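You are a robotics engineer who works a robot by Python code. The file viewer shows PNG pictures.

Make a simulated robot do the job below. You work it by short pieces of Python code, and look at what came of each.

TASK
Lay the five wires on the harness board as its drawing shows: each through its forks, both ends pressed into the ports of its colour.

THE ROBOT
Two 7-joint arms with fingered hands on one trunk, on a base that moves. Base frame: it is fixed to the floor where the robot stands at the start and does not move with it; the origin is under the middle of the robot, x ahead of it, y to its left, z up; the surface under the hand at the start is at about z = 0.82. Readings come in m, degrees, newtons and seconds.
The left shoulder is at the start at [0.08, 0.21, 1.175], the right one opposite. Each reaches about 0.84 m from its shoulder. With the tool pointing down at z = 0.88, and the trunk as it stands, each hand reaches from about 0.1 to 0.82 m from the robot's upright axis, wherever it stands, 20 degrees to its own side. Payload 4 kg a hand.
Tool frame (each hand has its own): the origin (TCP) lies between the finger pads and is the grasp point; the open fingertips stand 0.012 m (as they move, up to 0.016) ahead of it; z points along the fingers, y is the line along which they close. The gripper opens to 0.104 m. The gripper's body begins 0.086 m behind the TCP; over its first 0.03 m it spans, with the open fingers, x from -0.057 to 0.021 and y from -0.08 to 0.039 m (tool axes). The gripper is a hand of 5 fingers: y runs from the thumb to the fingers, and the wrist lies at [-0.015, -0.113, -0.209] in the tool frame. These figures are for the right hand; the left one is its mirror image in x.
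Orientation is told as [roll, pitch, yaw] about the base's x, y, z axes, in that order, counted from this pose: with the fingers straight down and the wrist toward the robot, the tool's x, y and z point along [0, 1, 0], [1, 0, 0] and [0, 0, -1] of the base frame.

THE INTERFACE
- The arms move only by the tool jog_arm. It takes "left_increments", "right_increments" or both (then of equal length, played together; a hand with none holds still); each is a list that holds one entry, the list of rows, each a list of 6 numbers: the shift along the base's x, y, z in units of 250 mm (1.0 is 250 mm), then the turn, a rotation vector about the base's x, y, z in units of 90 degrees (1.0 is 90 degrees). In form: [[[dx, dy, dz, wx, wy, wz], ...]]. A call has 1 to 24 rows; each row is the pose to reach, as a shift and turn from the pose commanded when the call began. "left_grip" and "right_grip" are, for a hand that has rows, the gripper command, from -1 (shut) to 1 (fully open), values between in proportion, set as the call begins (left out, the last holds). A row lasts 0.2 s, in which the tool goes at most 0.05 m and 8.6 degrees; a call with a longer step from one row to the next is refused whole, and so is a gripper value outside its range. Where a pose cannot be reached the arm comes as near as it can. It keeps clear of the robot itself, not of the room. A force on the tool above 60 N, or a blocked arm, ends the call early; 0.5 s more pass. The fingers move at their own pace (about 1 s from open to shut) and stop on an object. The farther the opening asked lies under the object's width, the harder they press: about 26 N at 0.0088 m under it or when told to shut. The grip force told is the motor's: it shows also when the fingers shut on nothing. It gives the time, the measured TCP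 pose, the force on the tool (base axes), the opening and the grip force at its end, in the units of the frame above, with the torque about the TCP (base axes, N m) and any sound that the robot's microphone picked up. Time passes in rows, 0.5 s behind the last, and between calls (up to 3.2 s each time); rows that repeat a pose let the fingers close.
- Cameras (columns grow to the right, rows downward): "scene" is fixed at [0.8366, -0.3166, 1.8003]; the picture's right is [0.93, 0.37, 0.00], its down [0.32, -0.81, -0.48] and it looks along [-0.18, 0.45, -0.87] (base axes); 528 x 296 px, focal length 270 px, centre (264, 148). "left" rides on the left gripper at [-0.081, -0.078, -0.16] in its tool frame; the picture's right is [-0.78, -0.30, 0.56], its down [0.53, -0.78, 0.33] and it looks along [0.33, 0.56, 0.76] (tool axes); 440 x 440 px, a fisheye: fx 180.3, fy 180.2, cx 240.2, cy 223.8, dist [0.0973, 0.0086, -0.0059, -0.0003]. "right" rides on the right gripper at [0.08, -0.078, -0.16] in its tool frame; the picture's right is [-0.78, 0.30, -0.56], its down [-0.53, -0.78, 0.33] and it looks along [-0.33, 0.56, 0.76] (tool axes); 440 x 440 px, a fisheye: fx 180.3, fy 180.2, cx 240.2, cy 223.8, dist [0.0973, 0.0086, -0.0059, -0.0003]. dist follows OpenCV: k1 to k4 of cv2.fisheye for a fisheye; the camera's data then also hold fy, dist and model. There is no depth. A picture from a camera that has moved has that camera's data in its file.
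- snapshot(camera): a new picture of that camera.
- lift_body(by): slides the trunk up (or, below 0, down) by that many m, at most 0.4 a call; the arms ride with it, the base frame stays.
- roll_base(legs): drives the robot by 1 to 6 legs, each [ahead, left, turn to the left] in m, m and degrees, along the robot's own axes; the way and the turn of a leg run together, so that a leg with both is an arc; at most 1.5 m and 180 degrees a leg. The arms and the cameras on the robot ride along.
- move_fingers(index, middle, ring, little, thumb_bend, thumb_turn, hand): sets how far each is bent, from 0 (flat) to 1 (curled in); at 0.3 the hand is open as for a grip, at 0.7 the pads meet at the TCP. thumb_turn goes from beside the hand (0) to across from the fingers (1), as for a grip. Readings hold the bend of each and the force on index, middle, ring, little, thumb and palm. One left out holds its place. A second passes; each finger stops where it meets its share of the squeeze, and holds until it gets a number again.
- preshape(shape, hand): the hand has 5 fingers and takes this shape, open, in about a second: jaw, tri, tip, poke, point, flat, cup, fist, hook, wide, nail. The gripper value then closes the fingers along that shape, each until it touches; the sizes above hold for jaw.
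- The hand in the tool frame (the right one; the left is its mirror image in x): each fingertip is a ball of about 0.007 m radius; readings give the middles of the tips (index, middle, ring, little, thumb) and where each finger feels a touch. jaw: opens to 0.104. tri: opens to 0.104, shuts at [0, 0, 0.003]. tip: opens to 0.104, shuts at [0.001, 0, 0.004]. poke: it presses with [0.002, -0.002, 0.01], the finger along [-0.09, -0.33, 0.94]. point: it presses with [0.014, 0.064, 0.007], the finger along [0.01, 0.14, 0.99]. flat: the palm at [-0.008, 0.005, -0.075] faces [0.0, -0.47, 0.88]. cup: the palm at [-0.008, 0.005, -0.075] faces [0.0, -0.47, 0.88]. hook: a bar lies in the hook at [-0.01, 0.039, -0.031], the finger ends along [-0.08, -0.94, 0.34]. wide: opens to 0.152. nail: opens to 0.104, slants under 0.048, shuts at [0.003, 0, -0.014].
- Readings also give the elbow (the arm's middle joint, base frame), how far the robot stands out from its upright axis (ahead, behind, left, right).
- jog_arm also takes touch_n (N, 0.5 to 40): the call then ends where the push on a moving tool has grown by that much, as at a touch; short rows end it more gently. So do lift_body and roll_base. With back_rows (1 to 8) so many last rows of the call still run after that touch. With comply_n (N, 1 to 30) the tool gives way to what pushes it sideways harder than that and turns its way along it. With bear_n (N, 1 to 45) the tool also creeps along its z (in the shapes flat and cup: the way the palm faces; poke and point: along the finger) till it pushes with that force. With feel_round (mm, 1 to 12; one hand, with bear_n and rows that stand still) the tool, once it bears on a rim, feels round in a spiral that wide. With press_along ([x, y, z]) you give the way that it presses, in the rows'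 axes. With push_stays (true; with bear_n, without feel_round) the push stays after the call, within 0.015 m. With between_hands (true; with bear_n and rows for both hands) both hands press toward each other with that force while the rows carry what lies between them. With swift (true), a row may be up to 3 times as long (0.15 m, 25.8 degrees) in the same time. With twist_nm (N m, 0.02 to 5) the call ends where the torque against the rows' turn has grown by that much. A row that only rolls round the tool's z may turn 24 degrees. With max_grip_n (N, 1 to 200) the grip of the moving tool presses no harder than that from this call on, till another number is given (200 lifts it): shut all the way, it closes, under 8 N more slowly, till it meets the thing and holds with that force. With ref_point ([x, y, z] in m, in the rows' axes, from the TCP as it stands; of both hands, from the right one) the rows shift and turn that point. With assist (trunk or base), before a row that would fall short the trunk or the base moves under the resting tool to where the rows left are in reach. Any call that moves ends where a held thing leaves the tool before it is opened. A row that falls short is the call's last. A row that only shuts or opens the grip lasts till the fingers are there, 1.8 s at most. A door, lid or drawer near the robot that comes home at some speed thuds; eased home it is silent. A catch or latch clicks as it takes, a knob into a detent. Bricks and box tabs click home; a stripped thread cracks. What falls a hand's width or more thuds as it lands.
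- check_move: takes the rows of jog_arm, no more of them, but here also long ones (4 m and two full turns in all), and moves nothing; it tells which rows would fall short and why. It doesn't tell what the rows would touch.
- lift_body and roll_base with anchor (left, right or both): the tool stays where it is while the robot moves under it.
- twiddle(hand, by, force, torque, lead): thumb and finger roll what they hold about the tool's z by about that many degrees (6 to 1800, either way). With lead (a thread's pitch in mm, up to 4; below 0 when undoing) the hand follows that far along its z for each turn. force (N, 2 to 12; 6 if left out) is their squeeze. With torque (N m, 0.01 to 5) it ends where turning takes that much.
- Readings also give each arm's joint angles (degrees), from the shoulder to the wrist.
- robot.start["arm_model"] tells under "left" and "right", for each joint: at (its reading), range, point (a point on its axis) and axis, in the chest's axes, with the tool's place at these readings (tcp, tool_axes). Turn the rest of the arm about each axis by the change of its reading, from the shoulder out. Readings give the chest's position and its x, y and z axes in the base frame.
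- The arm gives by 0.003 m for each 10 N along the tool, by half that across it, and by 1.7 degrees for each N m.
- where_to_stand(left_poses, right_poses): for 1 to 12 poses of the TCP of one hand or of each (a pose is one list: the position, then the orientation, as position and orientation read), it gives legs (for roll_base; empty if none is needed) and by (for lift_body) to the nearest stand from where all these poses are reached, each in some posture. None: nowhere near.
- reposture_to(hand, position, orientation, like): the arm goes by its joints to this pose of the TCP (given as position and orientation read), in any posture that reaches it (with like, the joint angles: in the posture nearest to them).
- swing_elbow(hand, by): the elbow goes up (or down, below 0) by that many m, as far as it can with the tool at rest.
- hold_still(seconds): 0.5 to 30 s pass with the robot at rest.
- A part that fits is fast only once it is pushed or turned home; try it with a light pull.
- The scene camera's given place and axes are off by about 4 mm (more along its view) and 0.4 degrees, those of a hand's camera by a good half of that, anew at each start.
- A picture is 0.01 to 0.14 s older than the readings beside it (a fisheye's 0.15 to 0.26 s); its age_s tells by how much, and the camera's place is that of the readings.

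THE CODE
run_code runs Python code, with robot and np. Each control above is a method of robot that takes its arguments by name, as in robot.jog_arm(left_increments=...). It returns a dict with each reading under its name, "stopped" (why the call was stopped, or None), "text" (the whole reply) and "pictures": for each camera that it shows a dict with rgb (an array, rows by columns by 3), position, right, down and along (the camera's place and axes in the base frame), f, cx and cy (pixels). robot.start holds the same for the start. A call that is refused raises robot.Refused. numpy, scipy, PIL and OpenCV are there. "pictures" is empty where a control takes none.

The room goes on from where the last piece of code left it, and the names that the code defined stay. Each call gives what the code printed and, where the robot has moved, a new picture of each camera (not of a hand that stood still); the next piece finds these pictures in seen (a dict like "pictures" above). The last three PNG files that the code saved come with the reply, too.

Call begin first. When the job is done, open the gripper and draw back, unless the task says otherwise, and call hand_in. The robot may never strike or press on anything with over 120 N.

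Request:
begin()

```text
The code runs in /workdir/runs/start0.
clock: 0.0
left_position: [0.4295, 0.3858, 1.1699]
left_orientation: [-0.1, 0.2, 0.0]
left_contact_force: [0.4, 0.3, 0.3]
left_torque: [-0.01, 0.01, 0.01]
left_opening: 0.1039
left_grasp_force: 0.0
left_shape: jaw
left_bend: [0.3, 0.3, 0.3, 0.3, 0.3, 0.97]
left_finger forces: [0.1, 0.1, 0.0, 0.1, 0.0, 0.0]
left_fingertips: [[-0.0055, 0.0578, 0.0032], [0.0099, 0.0587, 0.0039], [0.0281, 0.0593, 0.0002], [0.0434, 0.0564, -0.0191], [-0.0004, -0.0596, 0.0018]]
left_joint angles: [66.1, 82.6, -29.8, 97.8, 71.3, -115.4, 14.2]
left_elbow: [0.191, 0.4811, 1.1213]
right_position: [0.551, 0.0329, 1.1523]
right_orientation: [-0.1, 0.1, 0.0]
right_contact_force: [0.1, 0.3, 0.0]
right_torque: [0.0, -0.04, -0.01]
right_opening: 0.1036
right_grasp_force: 0.1
right_shape: jaw
right_bend: [0.3, 0.3, 0.3, 0.3, 0.3, 0.97]
right_finger forces: [0.0, 0.0, 0.0, 0.0, 0.0, 0.1]
right_fingertips: [[0.0067, 0.0578, 0.002], [-0.0114, 0.0583, 0.0038], [-0.0287, 0.0585, -0.0001], [-0.0433, 0.0564, -0.0189], [-0.0006, -0.0591, 0.0016]]
right_joint angles: [-9.5, 85.7, -37.3, 72.5, 24.6, -115.5, 44.2]
right_elbow: [0.3786, -0.1738, 1.1335]
trunk travel left (down, up): [-0.55, 0.29]
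robot x, y, heading: [-0.0021, 0.0007, -0.2]
stands out: [0.627, 0.27, 0.553, 0.283]
chest position: [0.0025, 0.0011, 1.1744]
chest axes: [[1.0, 0.0, -0.0027], [0.0, 1.0, -0.0014], [0.0027, 0.0014, 1.0]]
at 0 s; pictures: scene, right, left
```

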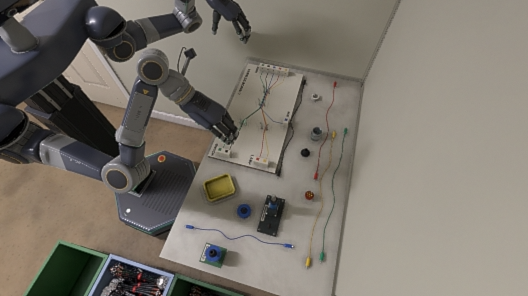

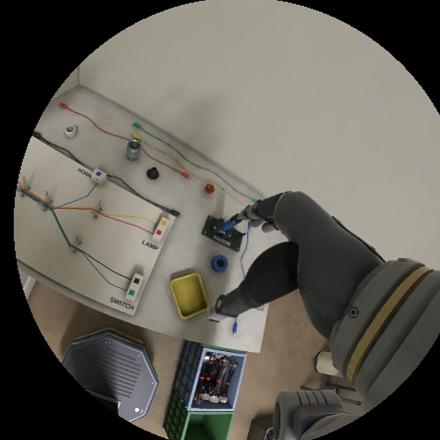

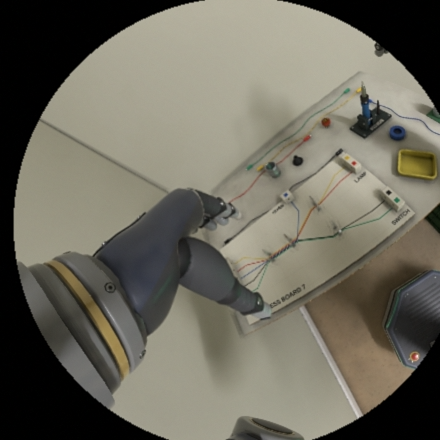

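```python
import cv2, json
from PIL import Image
print(robot.start.keys())
for k,v in robot.start['pictures'].items():
    print(k, {a:(b if a!='rgb' else b.shape) for a,b in v.items()})
def up(p,name,s=3,box=None):
    im=p['rgb'] if isinstance(p,dict) else p
    if box: im=im[box[1]:box[3],box[0]:box[2]]
    im=cv2.resize(im,None,fx=s,fy=s,interpolation=cv2.INTER_CUBIC)
    Image.fromarray(im).save(name)
P=robot.start['pictures']
up(P['scene'],'s.png',5,(150,50,380,296))
up(P['right'],'r.png',4,(10,70,290,360))
up(P['left'],'l.png',4,(190,60,440,350))
print(robot.start['arm_model'])
```

```text
dict_keys(['stopped', 'text', 'clock', 'left_position', 'left_orientation', 'left_contact_force', 'left_torque', 'left_opening', 'left_grasp_force', 'left_shape', 'left_bend', 'left_finger forces', 'left_fingertips', 'left_joint angles', 'left_elbow', 'right_position', 'right_orientation', 'right_contact_force', 'right_torque', 'right_opening', 'right_grasp_force', 'right_shape', 'right_bend', 'right_finger forces', 'right_fingertips', 'right_joint angles', 'right_elbow', 'trunk travel left (down, up)', 'robot x, y, heading', 'stands out', 'chest position', 'chest axes', 'pictures', 'arm_model'])
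scene {'position': array([ 0.8366, -0.3166,  1.8003]), 'right': array([0.9306, 0.3661, 0.    ]), 'down': array([ 0.3203, -0.8141, -0.4843]), 'along': array([-0.1773,  0.4507, -0.8749]), 'f': 270.0, 'cx': 264.0, 'cy': 148.0, 'age_s': 0.094, 'rgb': (296, 528, 3)}
right {'position': array([0.4724, 0.1136, 1.313 ]), 'right': array([ 0.2973, -0.7744,  0.5584]), 'down': array([-0.7777, -0.5357, -0.3289]), 'along': array([ 0.5538, -0.3365, -0.7616]), 'f': 180.3, 'cx': 240.2, 'cy': 223.8, 'fy': 180.2, 'dist': array([ 0.0973,  0.0086, -0.0059, -0.0003]), 'model': 'fisheye', 'age_s': 0.223, 'rgb': (440, 440, 3)}
left {'position': array([0.3518, 0.3068, 1.3289]), 'right': array([-0.2973, -0.7778, -0.5537]), 'down': array([-0.7782,  0.5334, -0.3315]), 'along': array([ 0.5532,  0.3323, -0.7639]), 'f': 180.3, 'cx': 240.2, 'cy': 223.8, 'fy': 180.2, 'dist': array([ 0.0973,  0.0086, -0.0059, -0.0003]), 'model': 'fisheye', 'age_s': 0.181, 'rgb': (440, 440, 3)}
{'left': {'at': [66.07, 82.56, -29.83, 97.85, 71.3, -115.4, 14.23], 'range': [[-107.0, 107.0], [-66.0, 124.0], [-147.0, 147.0], [2.0, 147.0], [-164.0, 164.0], [-115.0, 115.0], [-172.0, 172.0]], 'point': [[0.0766, 0.2082, 0.0706], [0.0768, 0.2083, 0.0006], [0.113, 0.2899, -0.0108], [0.1876, 0.4823, -0.0547], [0.2203, 0.4432, 0.029], [0.3097, 0.3976, 0.2066], [0.352, 0.3977, 0.1509]], 'axis': [[-0.0027, -0.0014, 1.0], [0.914, -0.4056, 0.0019], [-0.4026, -0.9065, 0.1271], [0.7681, -0.41, -0.4918], [-0.4383, 0.2232, -0.8707], [-0.1958, -0.9691, -0.1499], [-0.6045, -0.0011, 0.7966]], 'slides': [False, False, False, False, False, False, False], 'tcp': [0.4239, 0.3829, -0.0022], 'tool_axes': [[-0.0001, 1.0, 0.0013], [1.0, 0.0001, 0.0034], [0.0034, 0.0013, -1.0]]}, 'right': {'at': [-9.51, 85.7, -37.29, 72.51, 24.62, -115.53, 44.18], 'range':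 [[-107.0, 107.0], [-66.0, 124.0], [-147.0, 147.0], [2.0, 147.0], [-164.0, 164.0], [-115.0, 115.0], [-172.0, 172.0]], 'point': [[0.0766, -0.2118, 0.07], [0.0768, -0.2117, 0.0], [0.1653, -0.1969, -0.0065], [0.3728, -0.1744, -0.0375], [0.3781, -0.1136, 0.0393], [0.43, 0.0144, 0.1894], [0.4723, 0.0145, 0.1337]], 'axis': [[0.0027, 0.0014, -1.0], [0.1652, -0.9863, -0.001], [0.9837, 0.1648, -0.072], [0.1745, -0.7781, 0.6035], [0.2541, 0.6277, 0.7358], [0.555, -0.7177, 0.4206], [0.6053, 0.0016, -0.796]], 'slides': [False, False, False, False, False, False, False], 'tcp': [0.5443, 0.0298, -0.0193], 'tool_axes': [[-0.0004, 1.0, 0.0017], [1.0, 0.0004, 0.0043], [0.0043, 0.0017, -1.0]]}}
at 0 s; pictures: s.png, r.png, l.png
```

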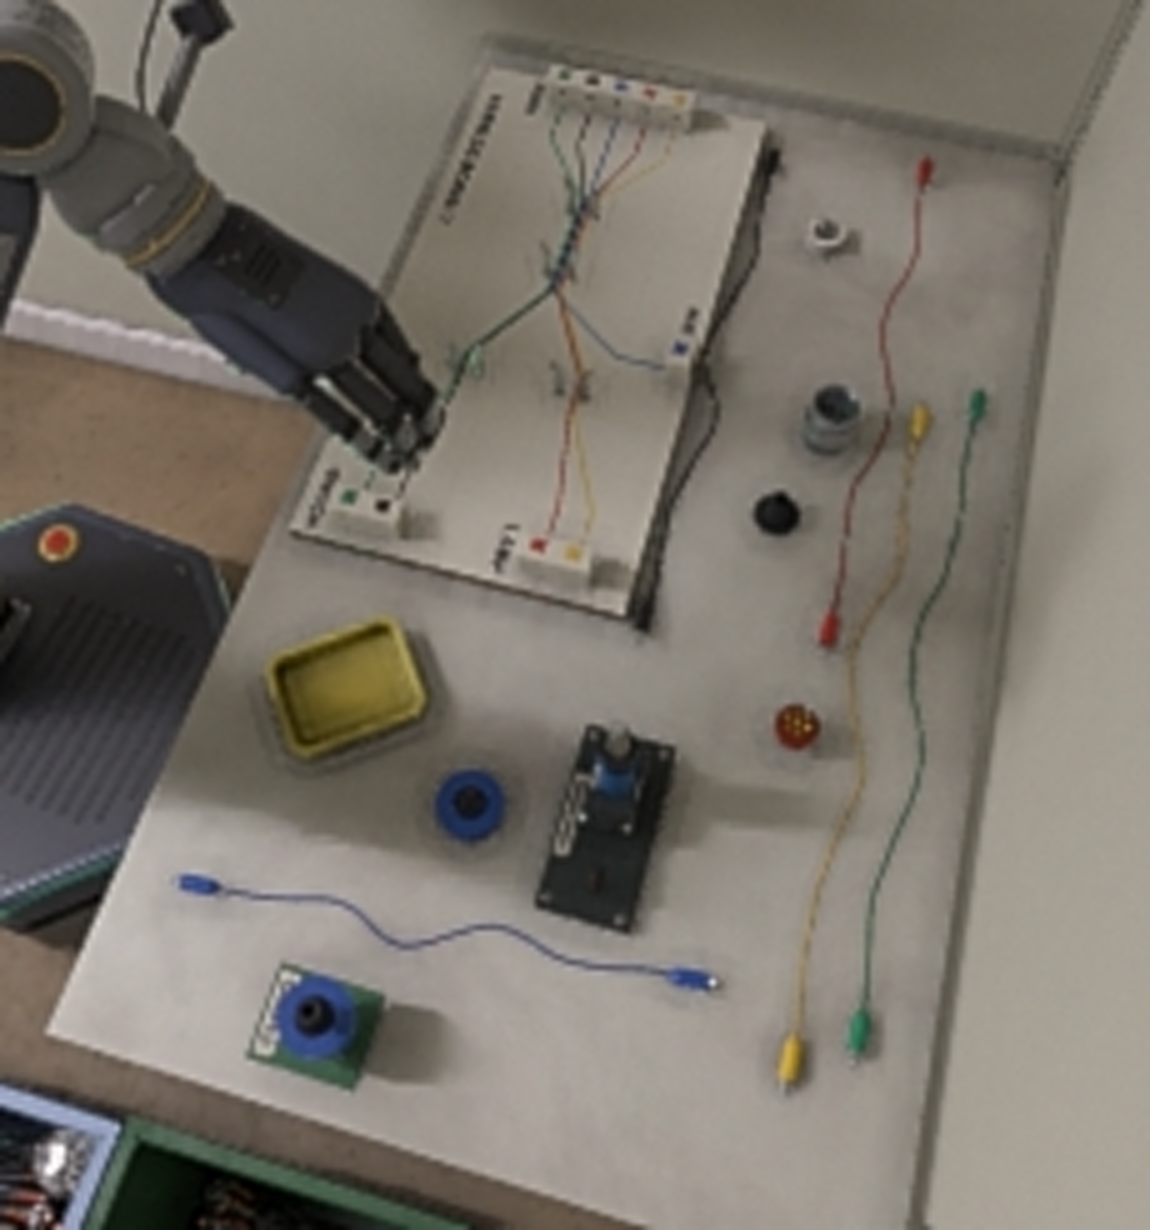

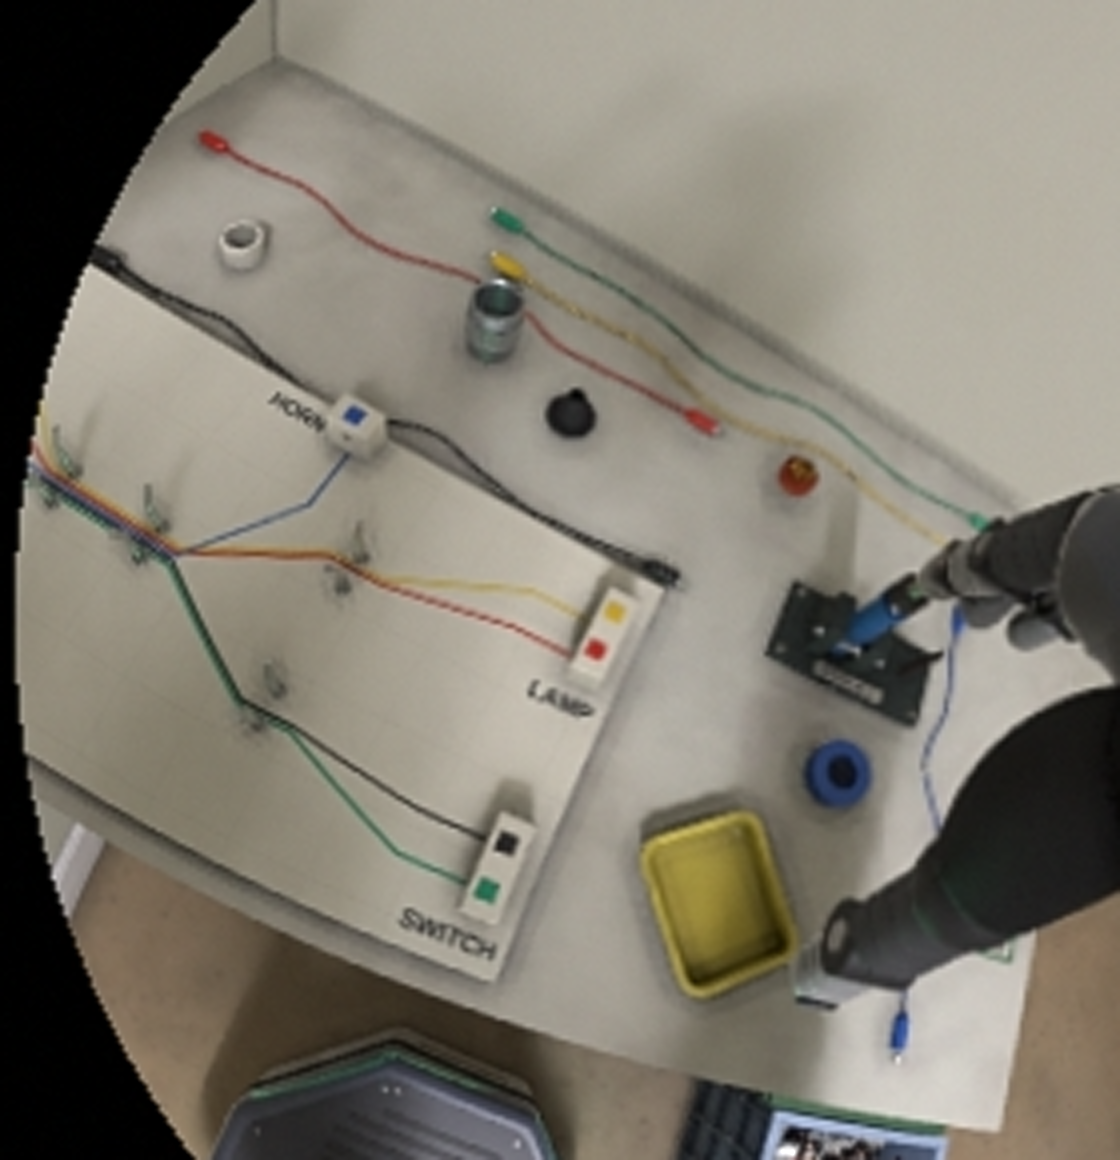

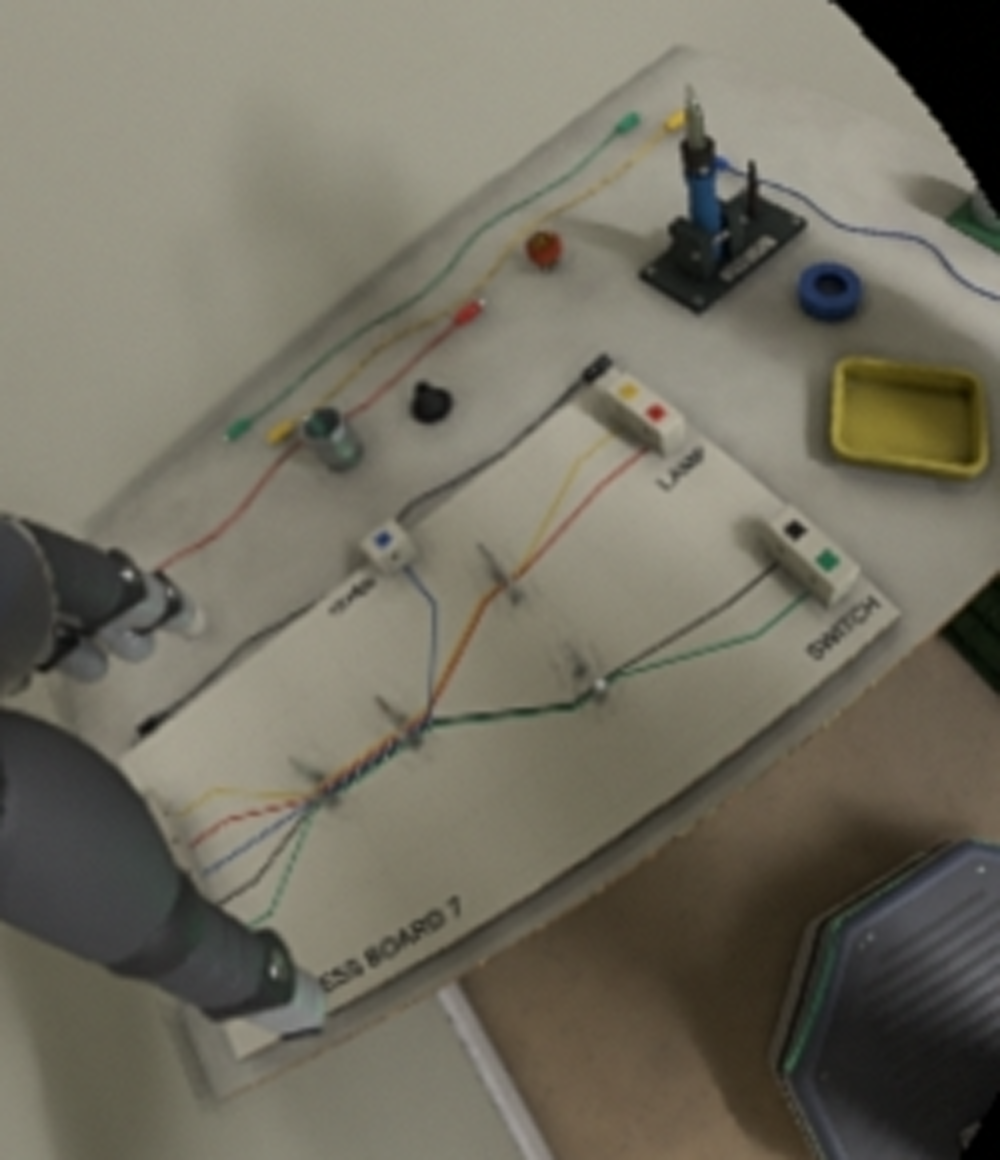

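```python
lib = r'''
import cv2, numpy as np
from PIL import Image, ImageDraw
from scipy.spatial.transform import Rotation as Rot
def proj(p,X):
    X=np.asarray(X,float); d=X-np.asarray(p['position'])
    x=d@np.asarray(p['right']); y=d@np.asarray(p['down']); z=d@np.asarray(p['along'])
    if p.get('model')=='fisheye':
        r=np.hypot(x,y)+1e-12; th=np.arctan2(r,z); k=p['dist']
        td=th*(1+k[0]*th**2+k[1]*th**4+k[2]*th**6+k[3]*th**8)
        u=p['f']*td*x/r+p['cx']; v=p['fy']*td*y/r+p['cy']
        u=np.where(th>1.45,-1e4,u)
    else:
        u=p['f']*x/z+p['cx']; v=p['f']*y/z+p['cy']
    return np.stack([u,v],-1)
def ray(p,uv):
    u,v=uv
    if p.get('model')=='fisheye':
        a=(u-p['cx'])/p['f']; b=(v-p['cy'])/p['fy']; td=np.hypot(a,b)+1e-12; k=p['dist']; th=td
        for _ in range(30):
            f=th*(1+k[0]*th**2+k[1]*th**4+k[2]*th**6+k[3]*th**8)-td
            df=1+3*k[0]*th**2+5*k[1]*th**4+7*k[2]*th**6+9*k[3]*th**8
            th-=f/df
        c=np.array([np.sin(th)*a/td,np.sin(th)*b/td,np.cos(th)])
    else:
        c=np.array([(u-p['cx'])/p['f'],(v-p['cy'])/p['f'],1.]); c/=np.linalg.norm(c)
    d=c[0]*np.asarray(p['right'])+c[1]*np.asarray(p['down'])+c[2]*np.asarray(p['along'])
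    return d/np.linalg.norm(d)
def onz(p,uv,z):
    d=ray(p,uv); o=np.asarray(p['position']); return o+d*(z-o[2])/d[2]
def tri(obs):
    A=np.zeros((3,3)); b=np.zeros(3)
    for p,uv in obs:
        d=ray(p,uv); M=np.eye(3)-np.outer(d,d); A+=M; b+=M@np.asarray(p['position'])
    X=np.linalg.solve(A,b)
    return X,[np.round(proj(p,X)-np.array(uv),1).tolist() for p,uv in obs]
def ortho(p,name,z,x0,x1,y0,y1,res=0.001,grid=0.05,marks=None,gain=1.0):
    # picture up = +x, picture left = +y
    xs=np.arange(x1,x0,-res); ys=np.arange(y1,y0,-res)
    X,Y=np.meshgrid(xs,ys,indexing='ij')
    uv=proj(p,np.stack([X,Y,np.full_like(X,z)],-1)).astype(np.float32)
    im=cv2.remap(p['rgb'],uv[...,0],uv[...,1],cv2.INTER_CUBIC)
    if gain!=1: im=np.clip(im.astype(float)*gain,0,255).astype(np.uint8)
    if name is None: return im
    I=Image.fromarray(im); D=ImageDraw.Draw(I)
    if grid:
        gx=np.arange(np.ceil(x0/grid)*grid,x1,grid); gy=np.arange(np.ceil(y0/grid)*grid,y1,grid)
        for x in gx:
            r=(x1-x)/res; D.text((2,r-5),'%.3f'%x,fill=(255,0,255))
            for y in gy:
                c=(y1-y)/res; D.line([(c-3,r),(c+3,r)],fill=(255,0,255)); D.line([(c,r-3),(c,r+3)],fill=(255,0,255))
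        for y in gy:
            D.text(((y1-y)/res-12,2),'%.3f'%y,fill=(255,0,255))
    for m in (marks or []):
        c=(y1-m[1])/res; r=(x1-m[0])/res; D.ellipse([c-4,r-4,c+4,r+4],outline=(0,255,255))
    if name=='I': return I
    I.save(name); return im
def up(p,name,s=3,box=None,marks=None,gain=1.0,ticks=True):
    im=p['rgb']
    if box is None: box=(0,0,im.shape[1],im.shape[0])
    im=im[box[1]:box[3],box[0]:box[2]]
    im=cv2.resize(im,None,fx=s,fy=s,interpolation=cv2.INTER_CUBIC)
    if gain!=1: im=np.clip(im.astype(float)*gain,0,255).astype(np.uint8)
    I=Image.fromarray(im); D=ImageDraw.Draw(I)
    if ticks:
        st=10 if s>=5 else 20
        for u in range(-(-box[0]//st)*st,box[2],st):
            c=(u-box[0]+.5)*s-.5; D.line([(c,0),(c,6)],fill=(255,0,255)); D.text((c-8,7),str(u),fill=(255,0,255))
        for v in range(-(-box[1]//st)*st,box[3],st):
            c=(v-box[1]+.5)*s-.5; D.line([(0,c),(6,c)],fill=(255,0,255)); D.text((8,c-5),str(v),fill=(255,0,255))
    for m in (marks if marks is not None else []):
        u,v=proj(p,m) if len(m)==3 else m
        c=(u-box[0]+.5)*s-.5; r=(v-box[1]+.5)*s-.5
        D.ellipse([c-3,r-3,c+3,r+3],outline=(0,255,255))
    if name=='I': return I
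    I.save(name)
def look(p,name,X,half=0.05,size=800,upv=(0,0,1),marks=None,gain=1.0):
    # virtual pinhole view towards X
    o=np.asarray(p['position']); X=np.asarray(X,float); a=X-o; L=np.linalg.norm(a); a/=L
    r=np.cross(a,upv); r/=np.linalg.norm(r); d=np.cross(a,r)
    f=(size/2)/(half/L); c=(size-1)/2
    U,V=np.meshgrid(np.arange(size),np.arange(size))
    pts=o+a+((U-c)/f)[...,None]*r+((V-c)/f)[...,None]*d
    uv=proj(p,pts).astype(np.float32)
    im=cv2.remap(p['rgb'],uv[...,0],uv[...,1],cv2.INTER_CUBIC)
    if gain!=1: im=np.clip(im.astype(float)*gain,0,255).astype(np.uint8)
    q=dict(position=o,right=r,down=d,along=a,f=f,cx=c,cy=c,rgb=im)
    I=Image.fromarray(im); D=ImageDraw.Draw(I)
    for m in (marks if marks is not None else []):
        u,v=proj(q,m); D.ellipse([u-3,v-3,u+3,v+3],outline=(0,255,255))
    q['I']=I
    if name: I.save(name)
    return q
R0=np.array([[0,1,0],[1,0,0],[0,0,-1.]]).T
def Rof(rpy): return Rot.from_euler('xyz',rpy,degrees=True).as_matrix()@R0
def rpyof(R): return Rot.from_matrix(R@R0.T).as_euler('xyz',degrees=True)
'''
open('lib.py','w').write(lib); exec(lib)
np.set_printoptions(precision=4,suppress=True,linewidth=150)
ortho(P['scene'],'s.png',0.82,0.25,0.95,-0.6,0.7,0.001);
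ortho(P['right'],'r.png',0.82,0.25,0.95,-0.6,0.7,0.001);
ortho(P['left'],'l.png',0.82,0.25,0.95,-0.6,0.7,0.001);
```

```text
at 0 s; pictures: s.png, r.png, l.png
```

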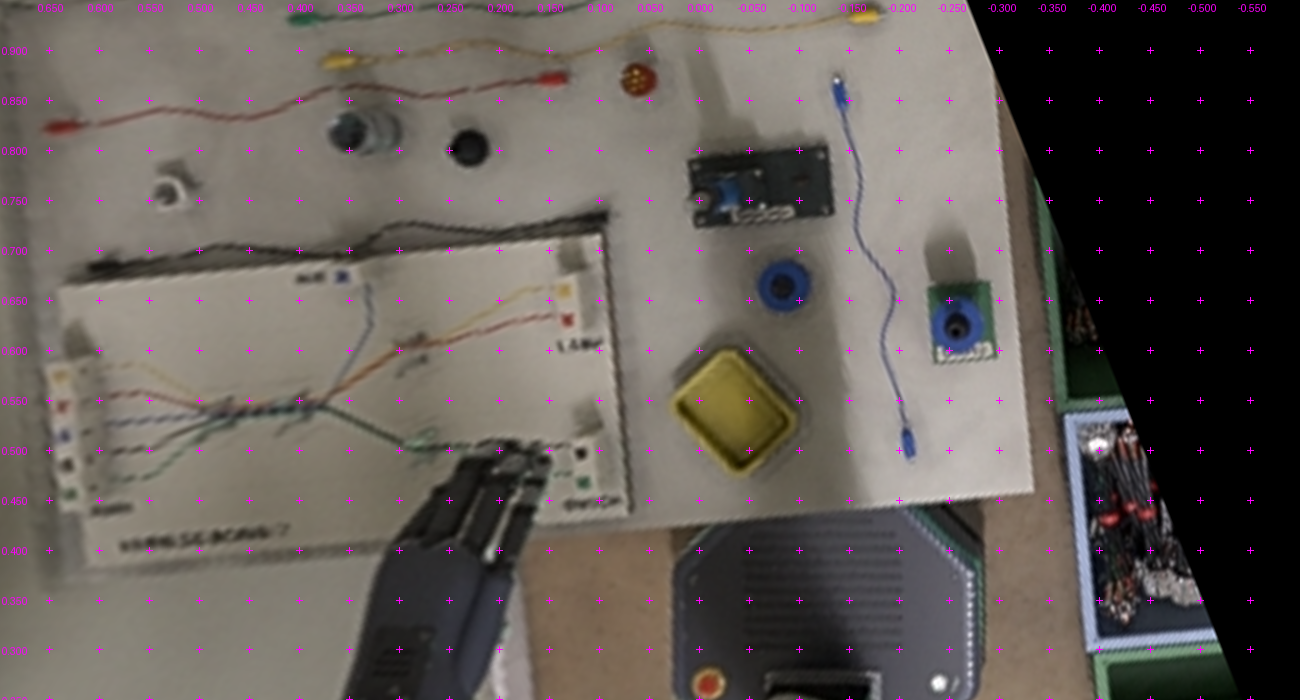

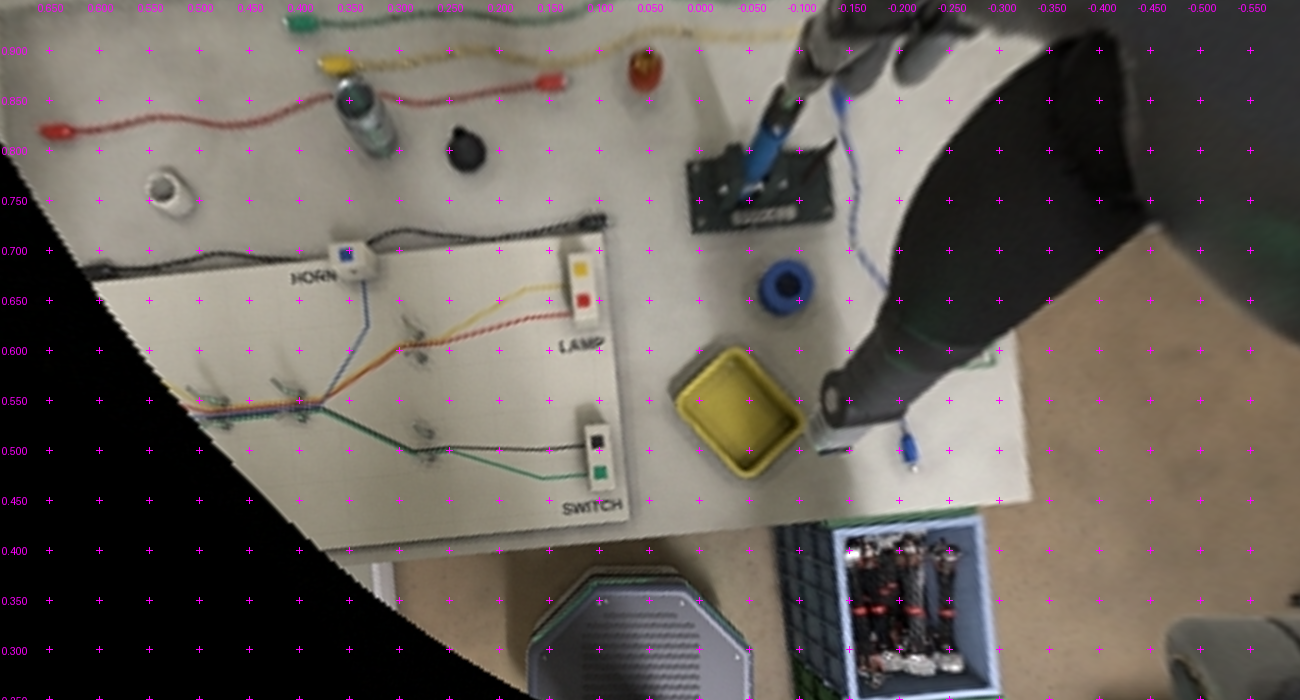

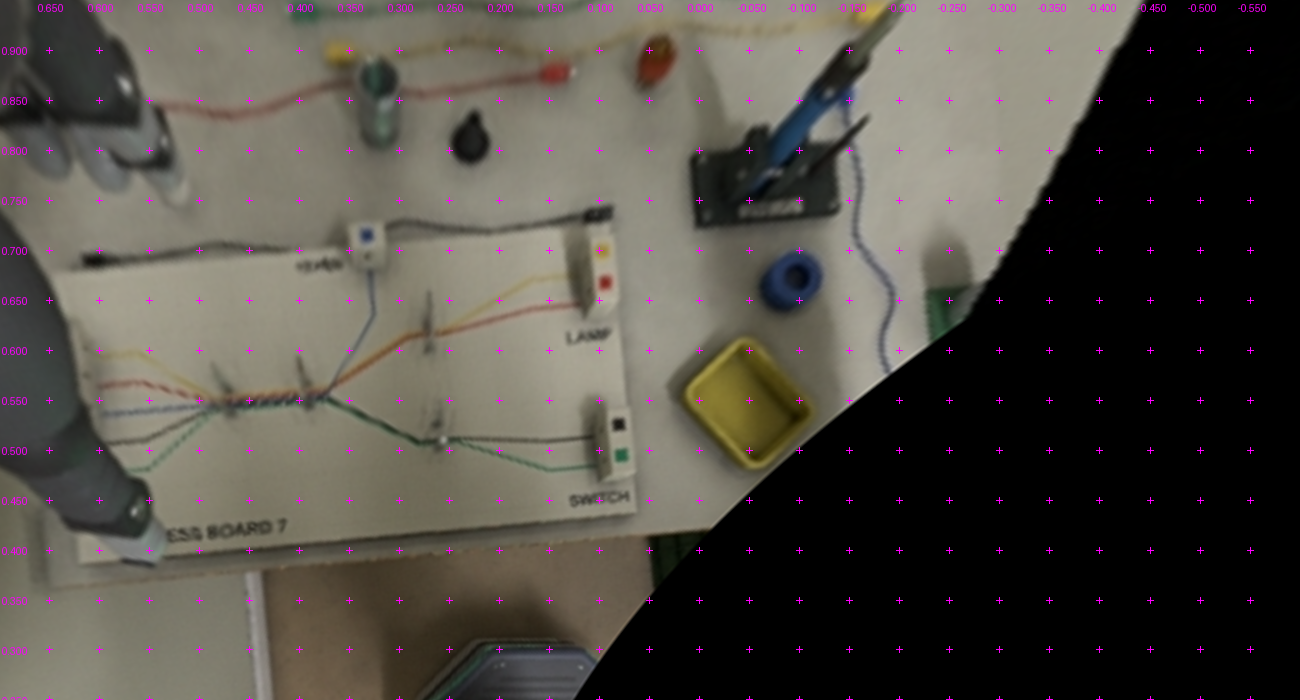

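```python
lib2 = r'''
S={'last':robot.start}
CMD={}
def sync(h,r=None):
    r=r or S['last']; CMD[h]=[np.array(r[h+'_position'],float),Rof(r[h+'_orientation'])]
def pose(h,r=None):
    r=r or S['last']; return np.array(r[h+'_position'],float),Rof(r[h+'_orientation'])
def rep(h,r=None):
    r=r or S['last']
    print(h,'t',r.get('clock'),'p',r[h+'_position'],'o',r[h+'_orientation'],'F',r[h+'_contact_force'],'open',r[h+'_opening'],'g',r[h+'_grasp_force'],'ff',r[h+'_finger forces'],'stop',r['stopped'])
def upd(r):
    S['last']={**S['last'],**r}
    for k,v in (r.get('pictures') or {}).items(): S[k]=v
    return r
def interp(p0,Ra,p1,Rb,step=0.04,astep=7.5,n=None):
    rv=Rot.from_matrix(Rb@Ra.T).as_rotvec()
    if n is None: n=int(max(1,np.ceil(np.linalg.norm(p1-p0)/step-1e-6),np.ceil(np.degrees(np.linalg.norm(rv))/astep-1e-6)))
    return [(p0+(p1-p0)*i/n,Rot.from_rotvec(rv*i/n).as_matrix()@Ra) for i in range(1,n+1)]
def rows_of(h,poses):
    p0,Ra=CMD[h]
    return [list(np.r_[(p-p0)/0.25,Rot.from_matrix(R@Ra.T).as_rotvec()/(np.pi/2)].astype(float)) for p,R in poses]
def play(paths,grips=None,quiet=False,**kw):
    n=max(len(v) for v in paths.values())
    paths={h:list(v)+[v[-1]]*(n-len(v)) for h,v in paths.items()}
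    i=0
    while i<n:
        a=dict(kw)
        for h,v in paths.items():
            a[h+'_increments']=[rows_of(h,v[i:i+24])]
            if grips and grips.get(h) is not None and i==0: a[h+'_grip']=float(grips[h])
        r=upd(robot.jog_arm(**a))
        bad=False
        for h,v in paths.items():
            p,R=v[min(n,i+24)-1]; pm,Rm=pose(h)
            e=np.linalg.norm(pm-p); ea=np.degrees(Rot.from_matrix(Rm@R.T).magnitude())
            if r['stopped'] or e>0.008 or ea>4 or 'bear_n' in kw or 'comply_n' in kw:
                sync(h); bad=bad or bool(r['stopped']) or not('bear_n' in kw or 'comply_n' in kw)
                if not r['stopped'] and bad: print('SHORT',h,round(e,4),round(ea,1),r['text'][:300])
            else: CMD[h]=[p.copy(),R.copy()]
        if bad: break
        i+=24
    if not quiet:
        for h in paths: rep(h)
    return r
def path(h,wps,step=0.04,astep=7.5):
    p0,Ra=CMD[h]; out=[]
    for w in wps:
        if isinstance(w,tuple): p,o=w
        else: p,o=w,None
        p=p0 if p is None else np.asarray(p,float)
        R=Ra if o is None else (np.asarray(o) if np.ndim(o)==2 else Rof(o))
        out+=interp(p0,Ra,p,R,step,astep); p0,Ra=p,R
    return out
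def go(h,p=None,o=None,grip=None,step=0.04,astep=7.5,hold=0,**kw):
    P_=path(h,[(p,o)],step,astep); P_+= [P_[-1]]*hold
    return play({h:P_},{h:grip},**kw)
def goc(h,wps,grip=None,step=0.04,astep=7.5,hold=0,**kw):
    P_=path(h,wps,step,astep); P_+= [P_[-1]]*hold
    return play({h:P_},{h:grip},**kw)
def rel(h,d,**kw): return go(h,CMD[h][0]+np.asarray(d,float),**kw)
def chk(h,wps,full=False):
    P_=path(h,wps,0.1,20)
    if len(P_)>24: P_=path(h,wps,0.3,45)
    r=robot.check_move(**{h+'_increments':[rows_of(h,P_)]})
    print(r['text']); return r
def gv(w): return float(np.clip(2*w/0.104-1,-1,1))
def snap(c):
    r=robot.snapshot(camera=c); S[c]=r['pictures'][c]; return S[c]
'''
open('lib2.py','w').write(lib2); exec(lib2)
sync('left'); sync('right')
chk('right',[([0.55,0.15,1.0],[0,0,0])])
print(robot.where_to_stand(right_poses=[[0.95,0.4,0.83,0,0,0],[0.5,0.57,0.85,0,0,0]])['text'])
print(robot.where_to_stand(left_poses=[[0.95,0.4,0.83,0,0,0],[0.5,0.14,0.85,0,0,0]])['text'])
```

```text
every row is in reach
right fingertips at the last pose, as now bent (base frame): [[0.606, 0.155, 0.998], [0.607, 0.138, 0.997], [0.607, 0.121, 1.001], [0.605, 0.106, 1.02], [0.489, 0.149, 0.999]]
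legs: [[0.3, 0.3, 0.0], [0.0, 0.0, 30.0]]
by: 0.0
legs: [[0.3, 0.15, 0.0]]
by: 0.0
at 0 s; pictures: scene
```

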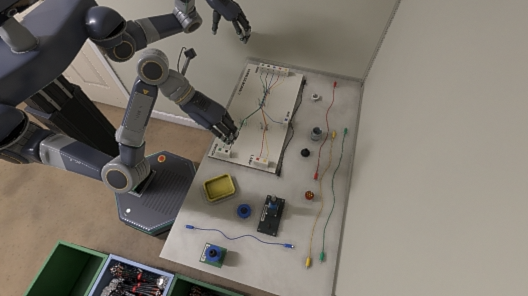

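```python
go('right',[0.53,0.14,0.94],[0,0,0])
V={}
V['a']=snap('right')
up(V['a'],'r.png',3)
look(V['a'],'a.png',[0.49,0.11,0.84],0.06,700);
look(V['a'],'b.png',[0.51,0.27,0.84],0.06,700);
```

```text
right t 2.3 p [0.5283, 0.1395, 0.9424] o [-0.1, 0.1, 0.0] F [0.0, -0.3, -0.5] open 0.1037 g 0.0 ff [0.1, 0.0, 0.0, 0.0, 0.0, 0.0] stop None
at 2 s; pictures: scene, right, r.png, a.png, b.png
```

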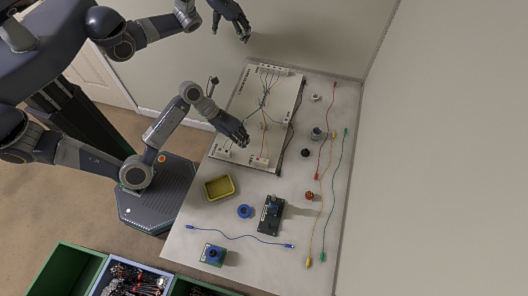

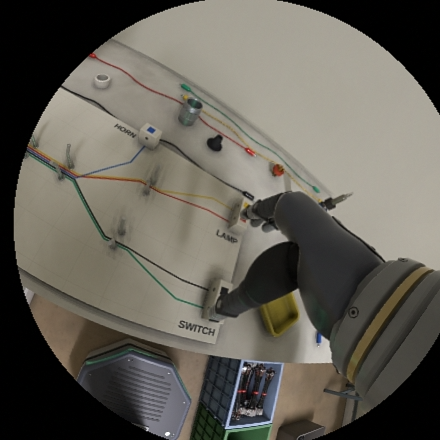

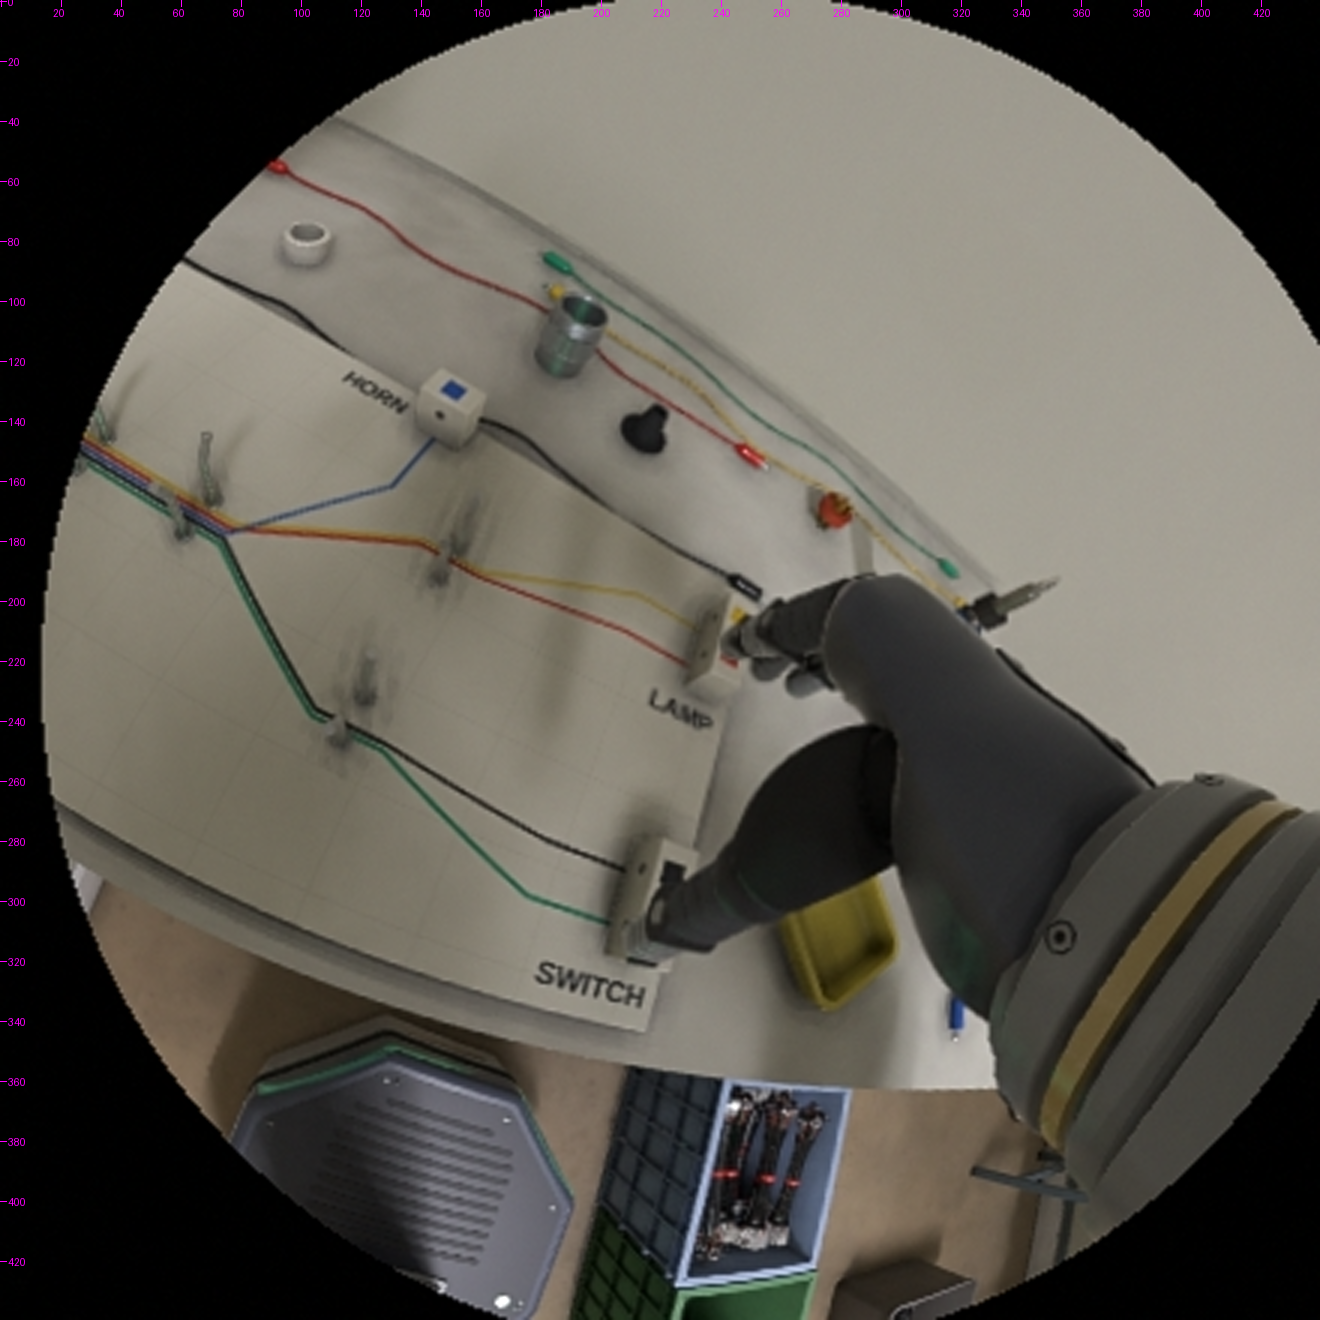

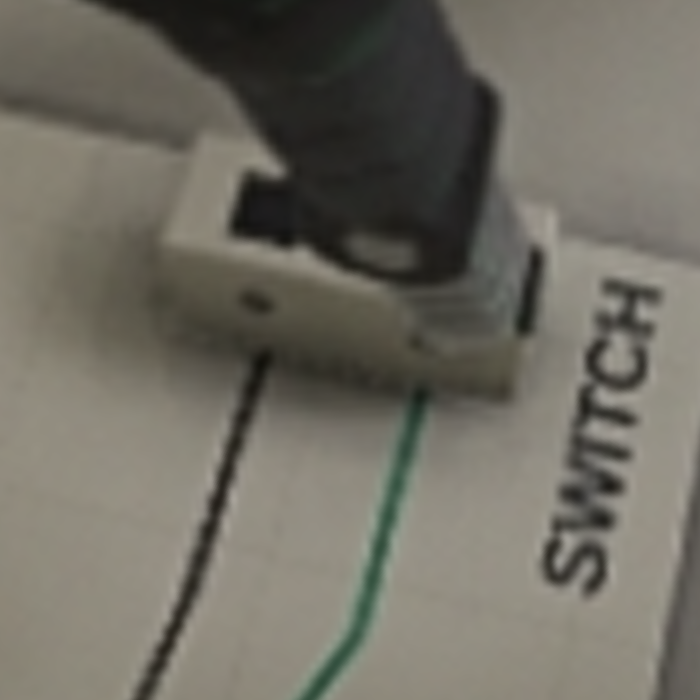

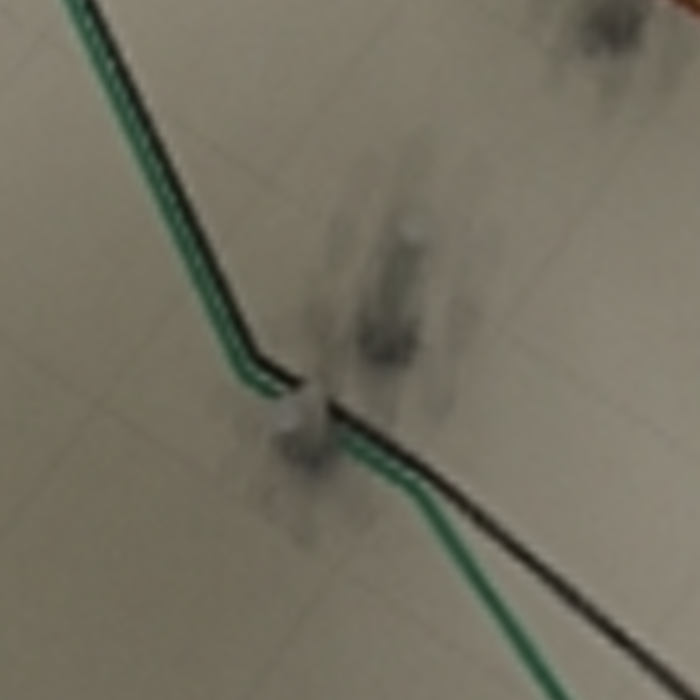

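```python
r=chk('right',[([0.60,0.20,0.95],[0,-45,0])])
print([k for k in r.keys()])
go('right',[0.60,0.20,0.95],[0,-45,0])
print(S['last']['right_elbow'],S['last']['right_joint angles'],S['last']['chest position'])
V['b']=snap('right')
up(V['b'],'r.png',3)
```

```text
every row is in reach
right fingertips at the last pose, as now bent (base frame): [[0.641, 0.205, 0.99], [0.643, 0.188, 0.99], [0.64, 0.171, 0.993], [0.625, 0.156, 1.005], [0.558, 0.199, 0.908]]
['stopped', 'text', 'every row is in reach', 'right fingertips at the last pose, as now bent (base frame)', 'pictures']
right t 4.5 p [0.5979, 0.199, 0.9497] o [-0.1, -45.1, 0.0] F [-0.5, -0.1, -0.6] open 0.1037 g 0.0 ff [0.0, 0.0, 0.0, 0.0, 0.1, 0.1] stop None
[0.3148, -0.1131, 1.019] [-26.3, 59.2, -69.1, 56.1, -29.0, -77.0, 90.1] [0.0028, 0.0027, 1.1759]
at 5 s; pictures: scene, right, r.png
```

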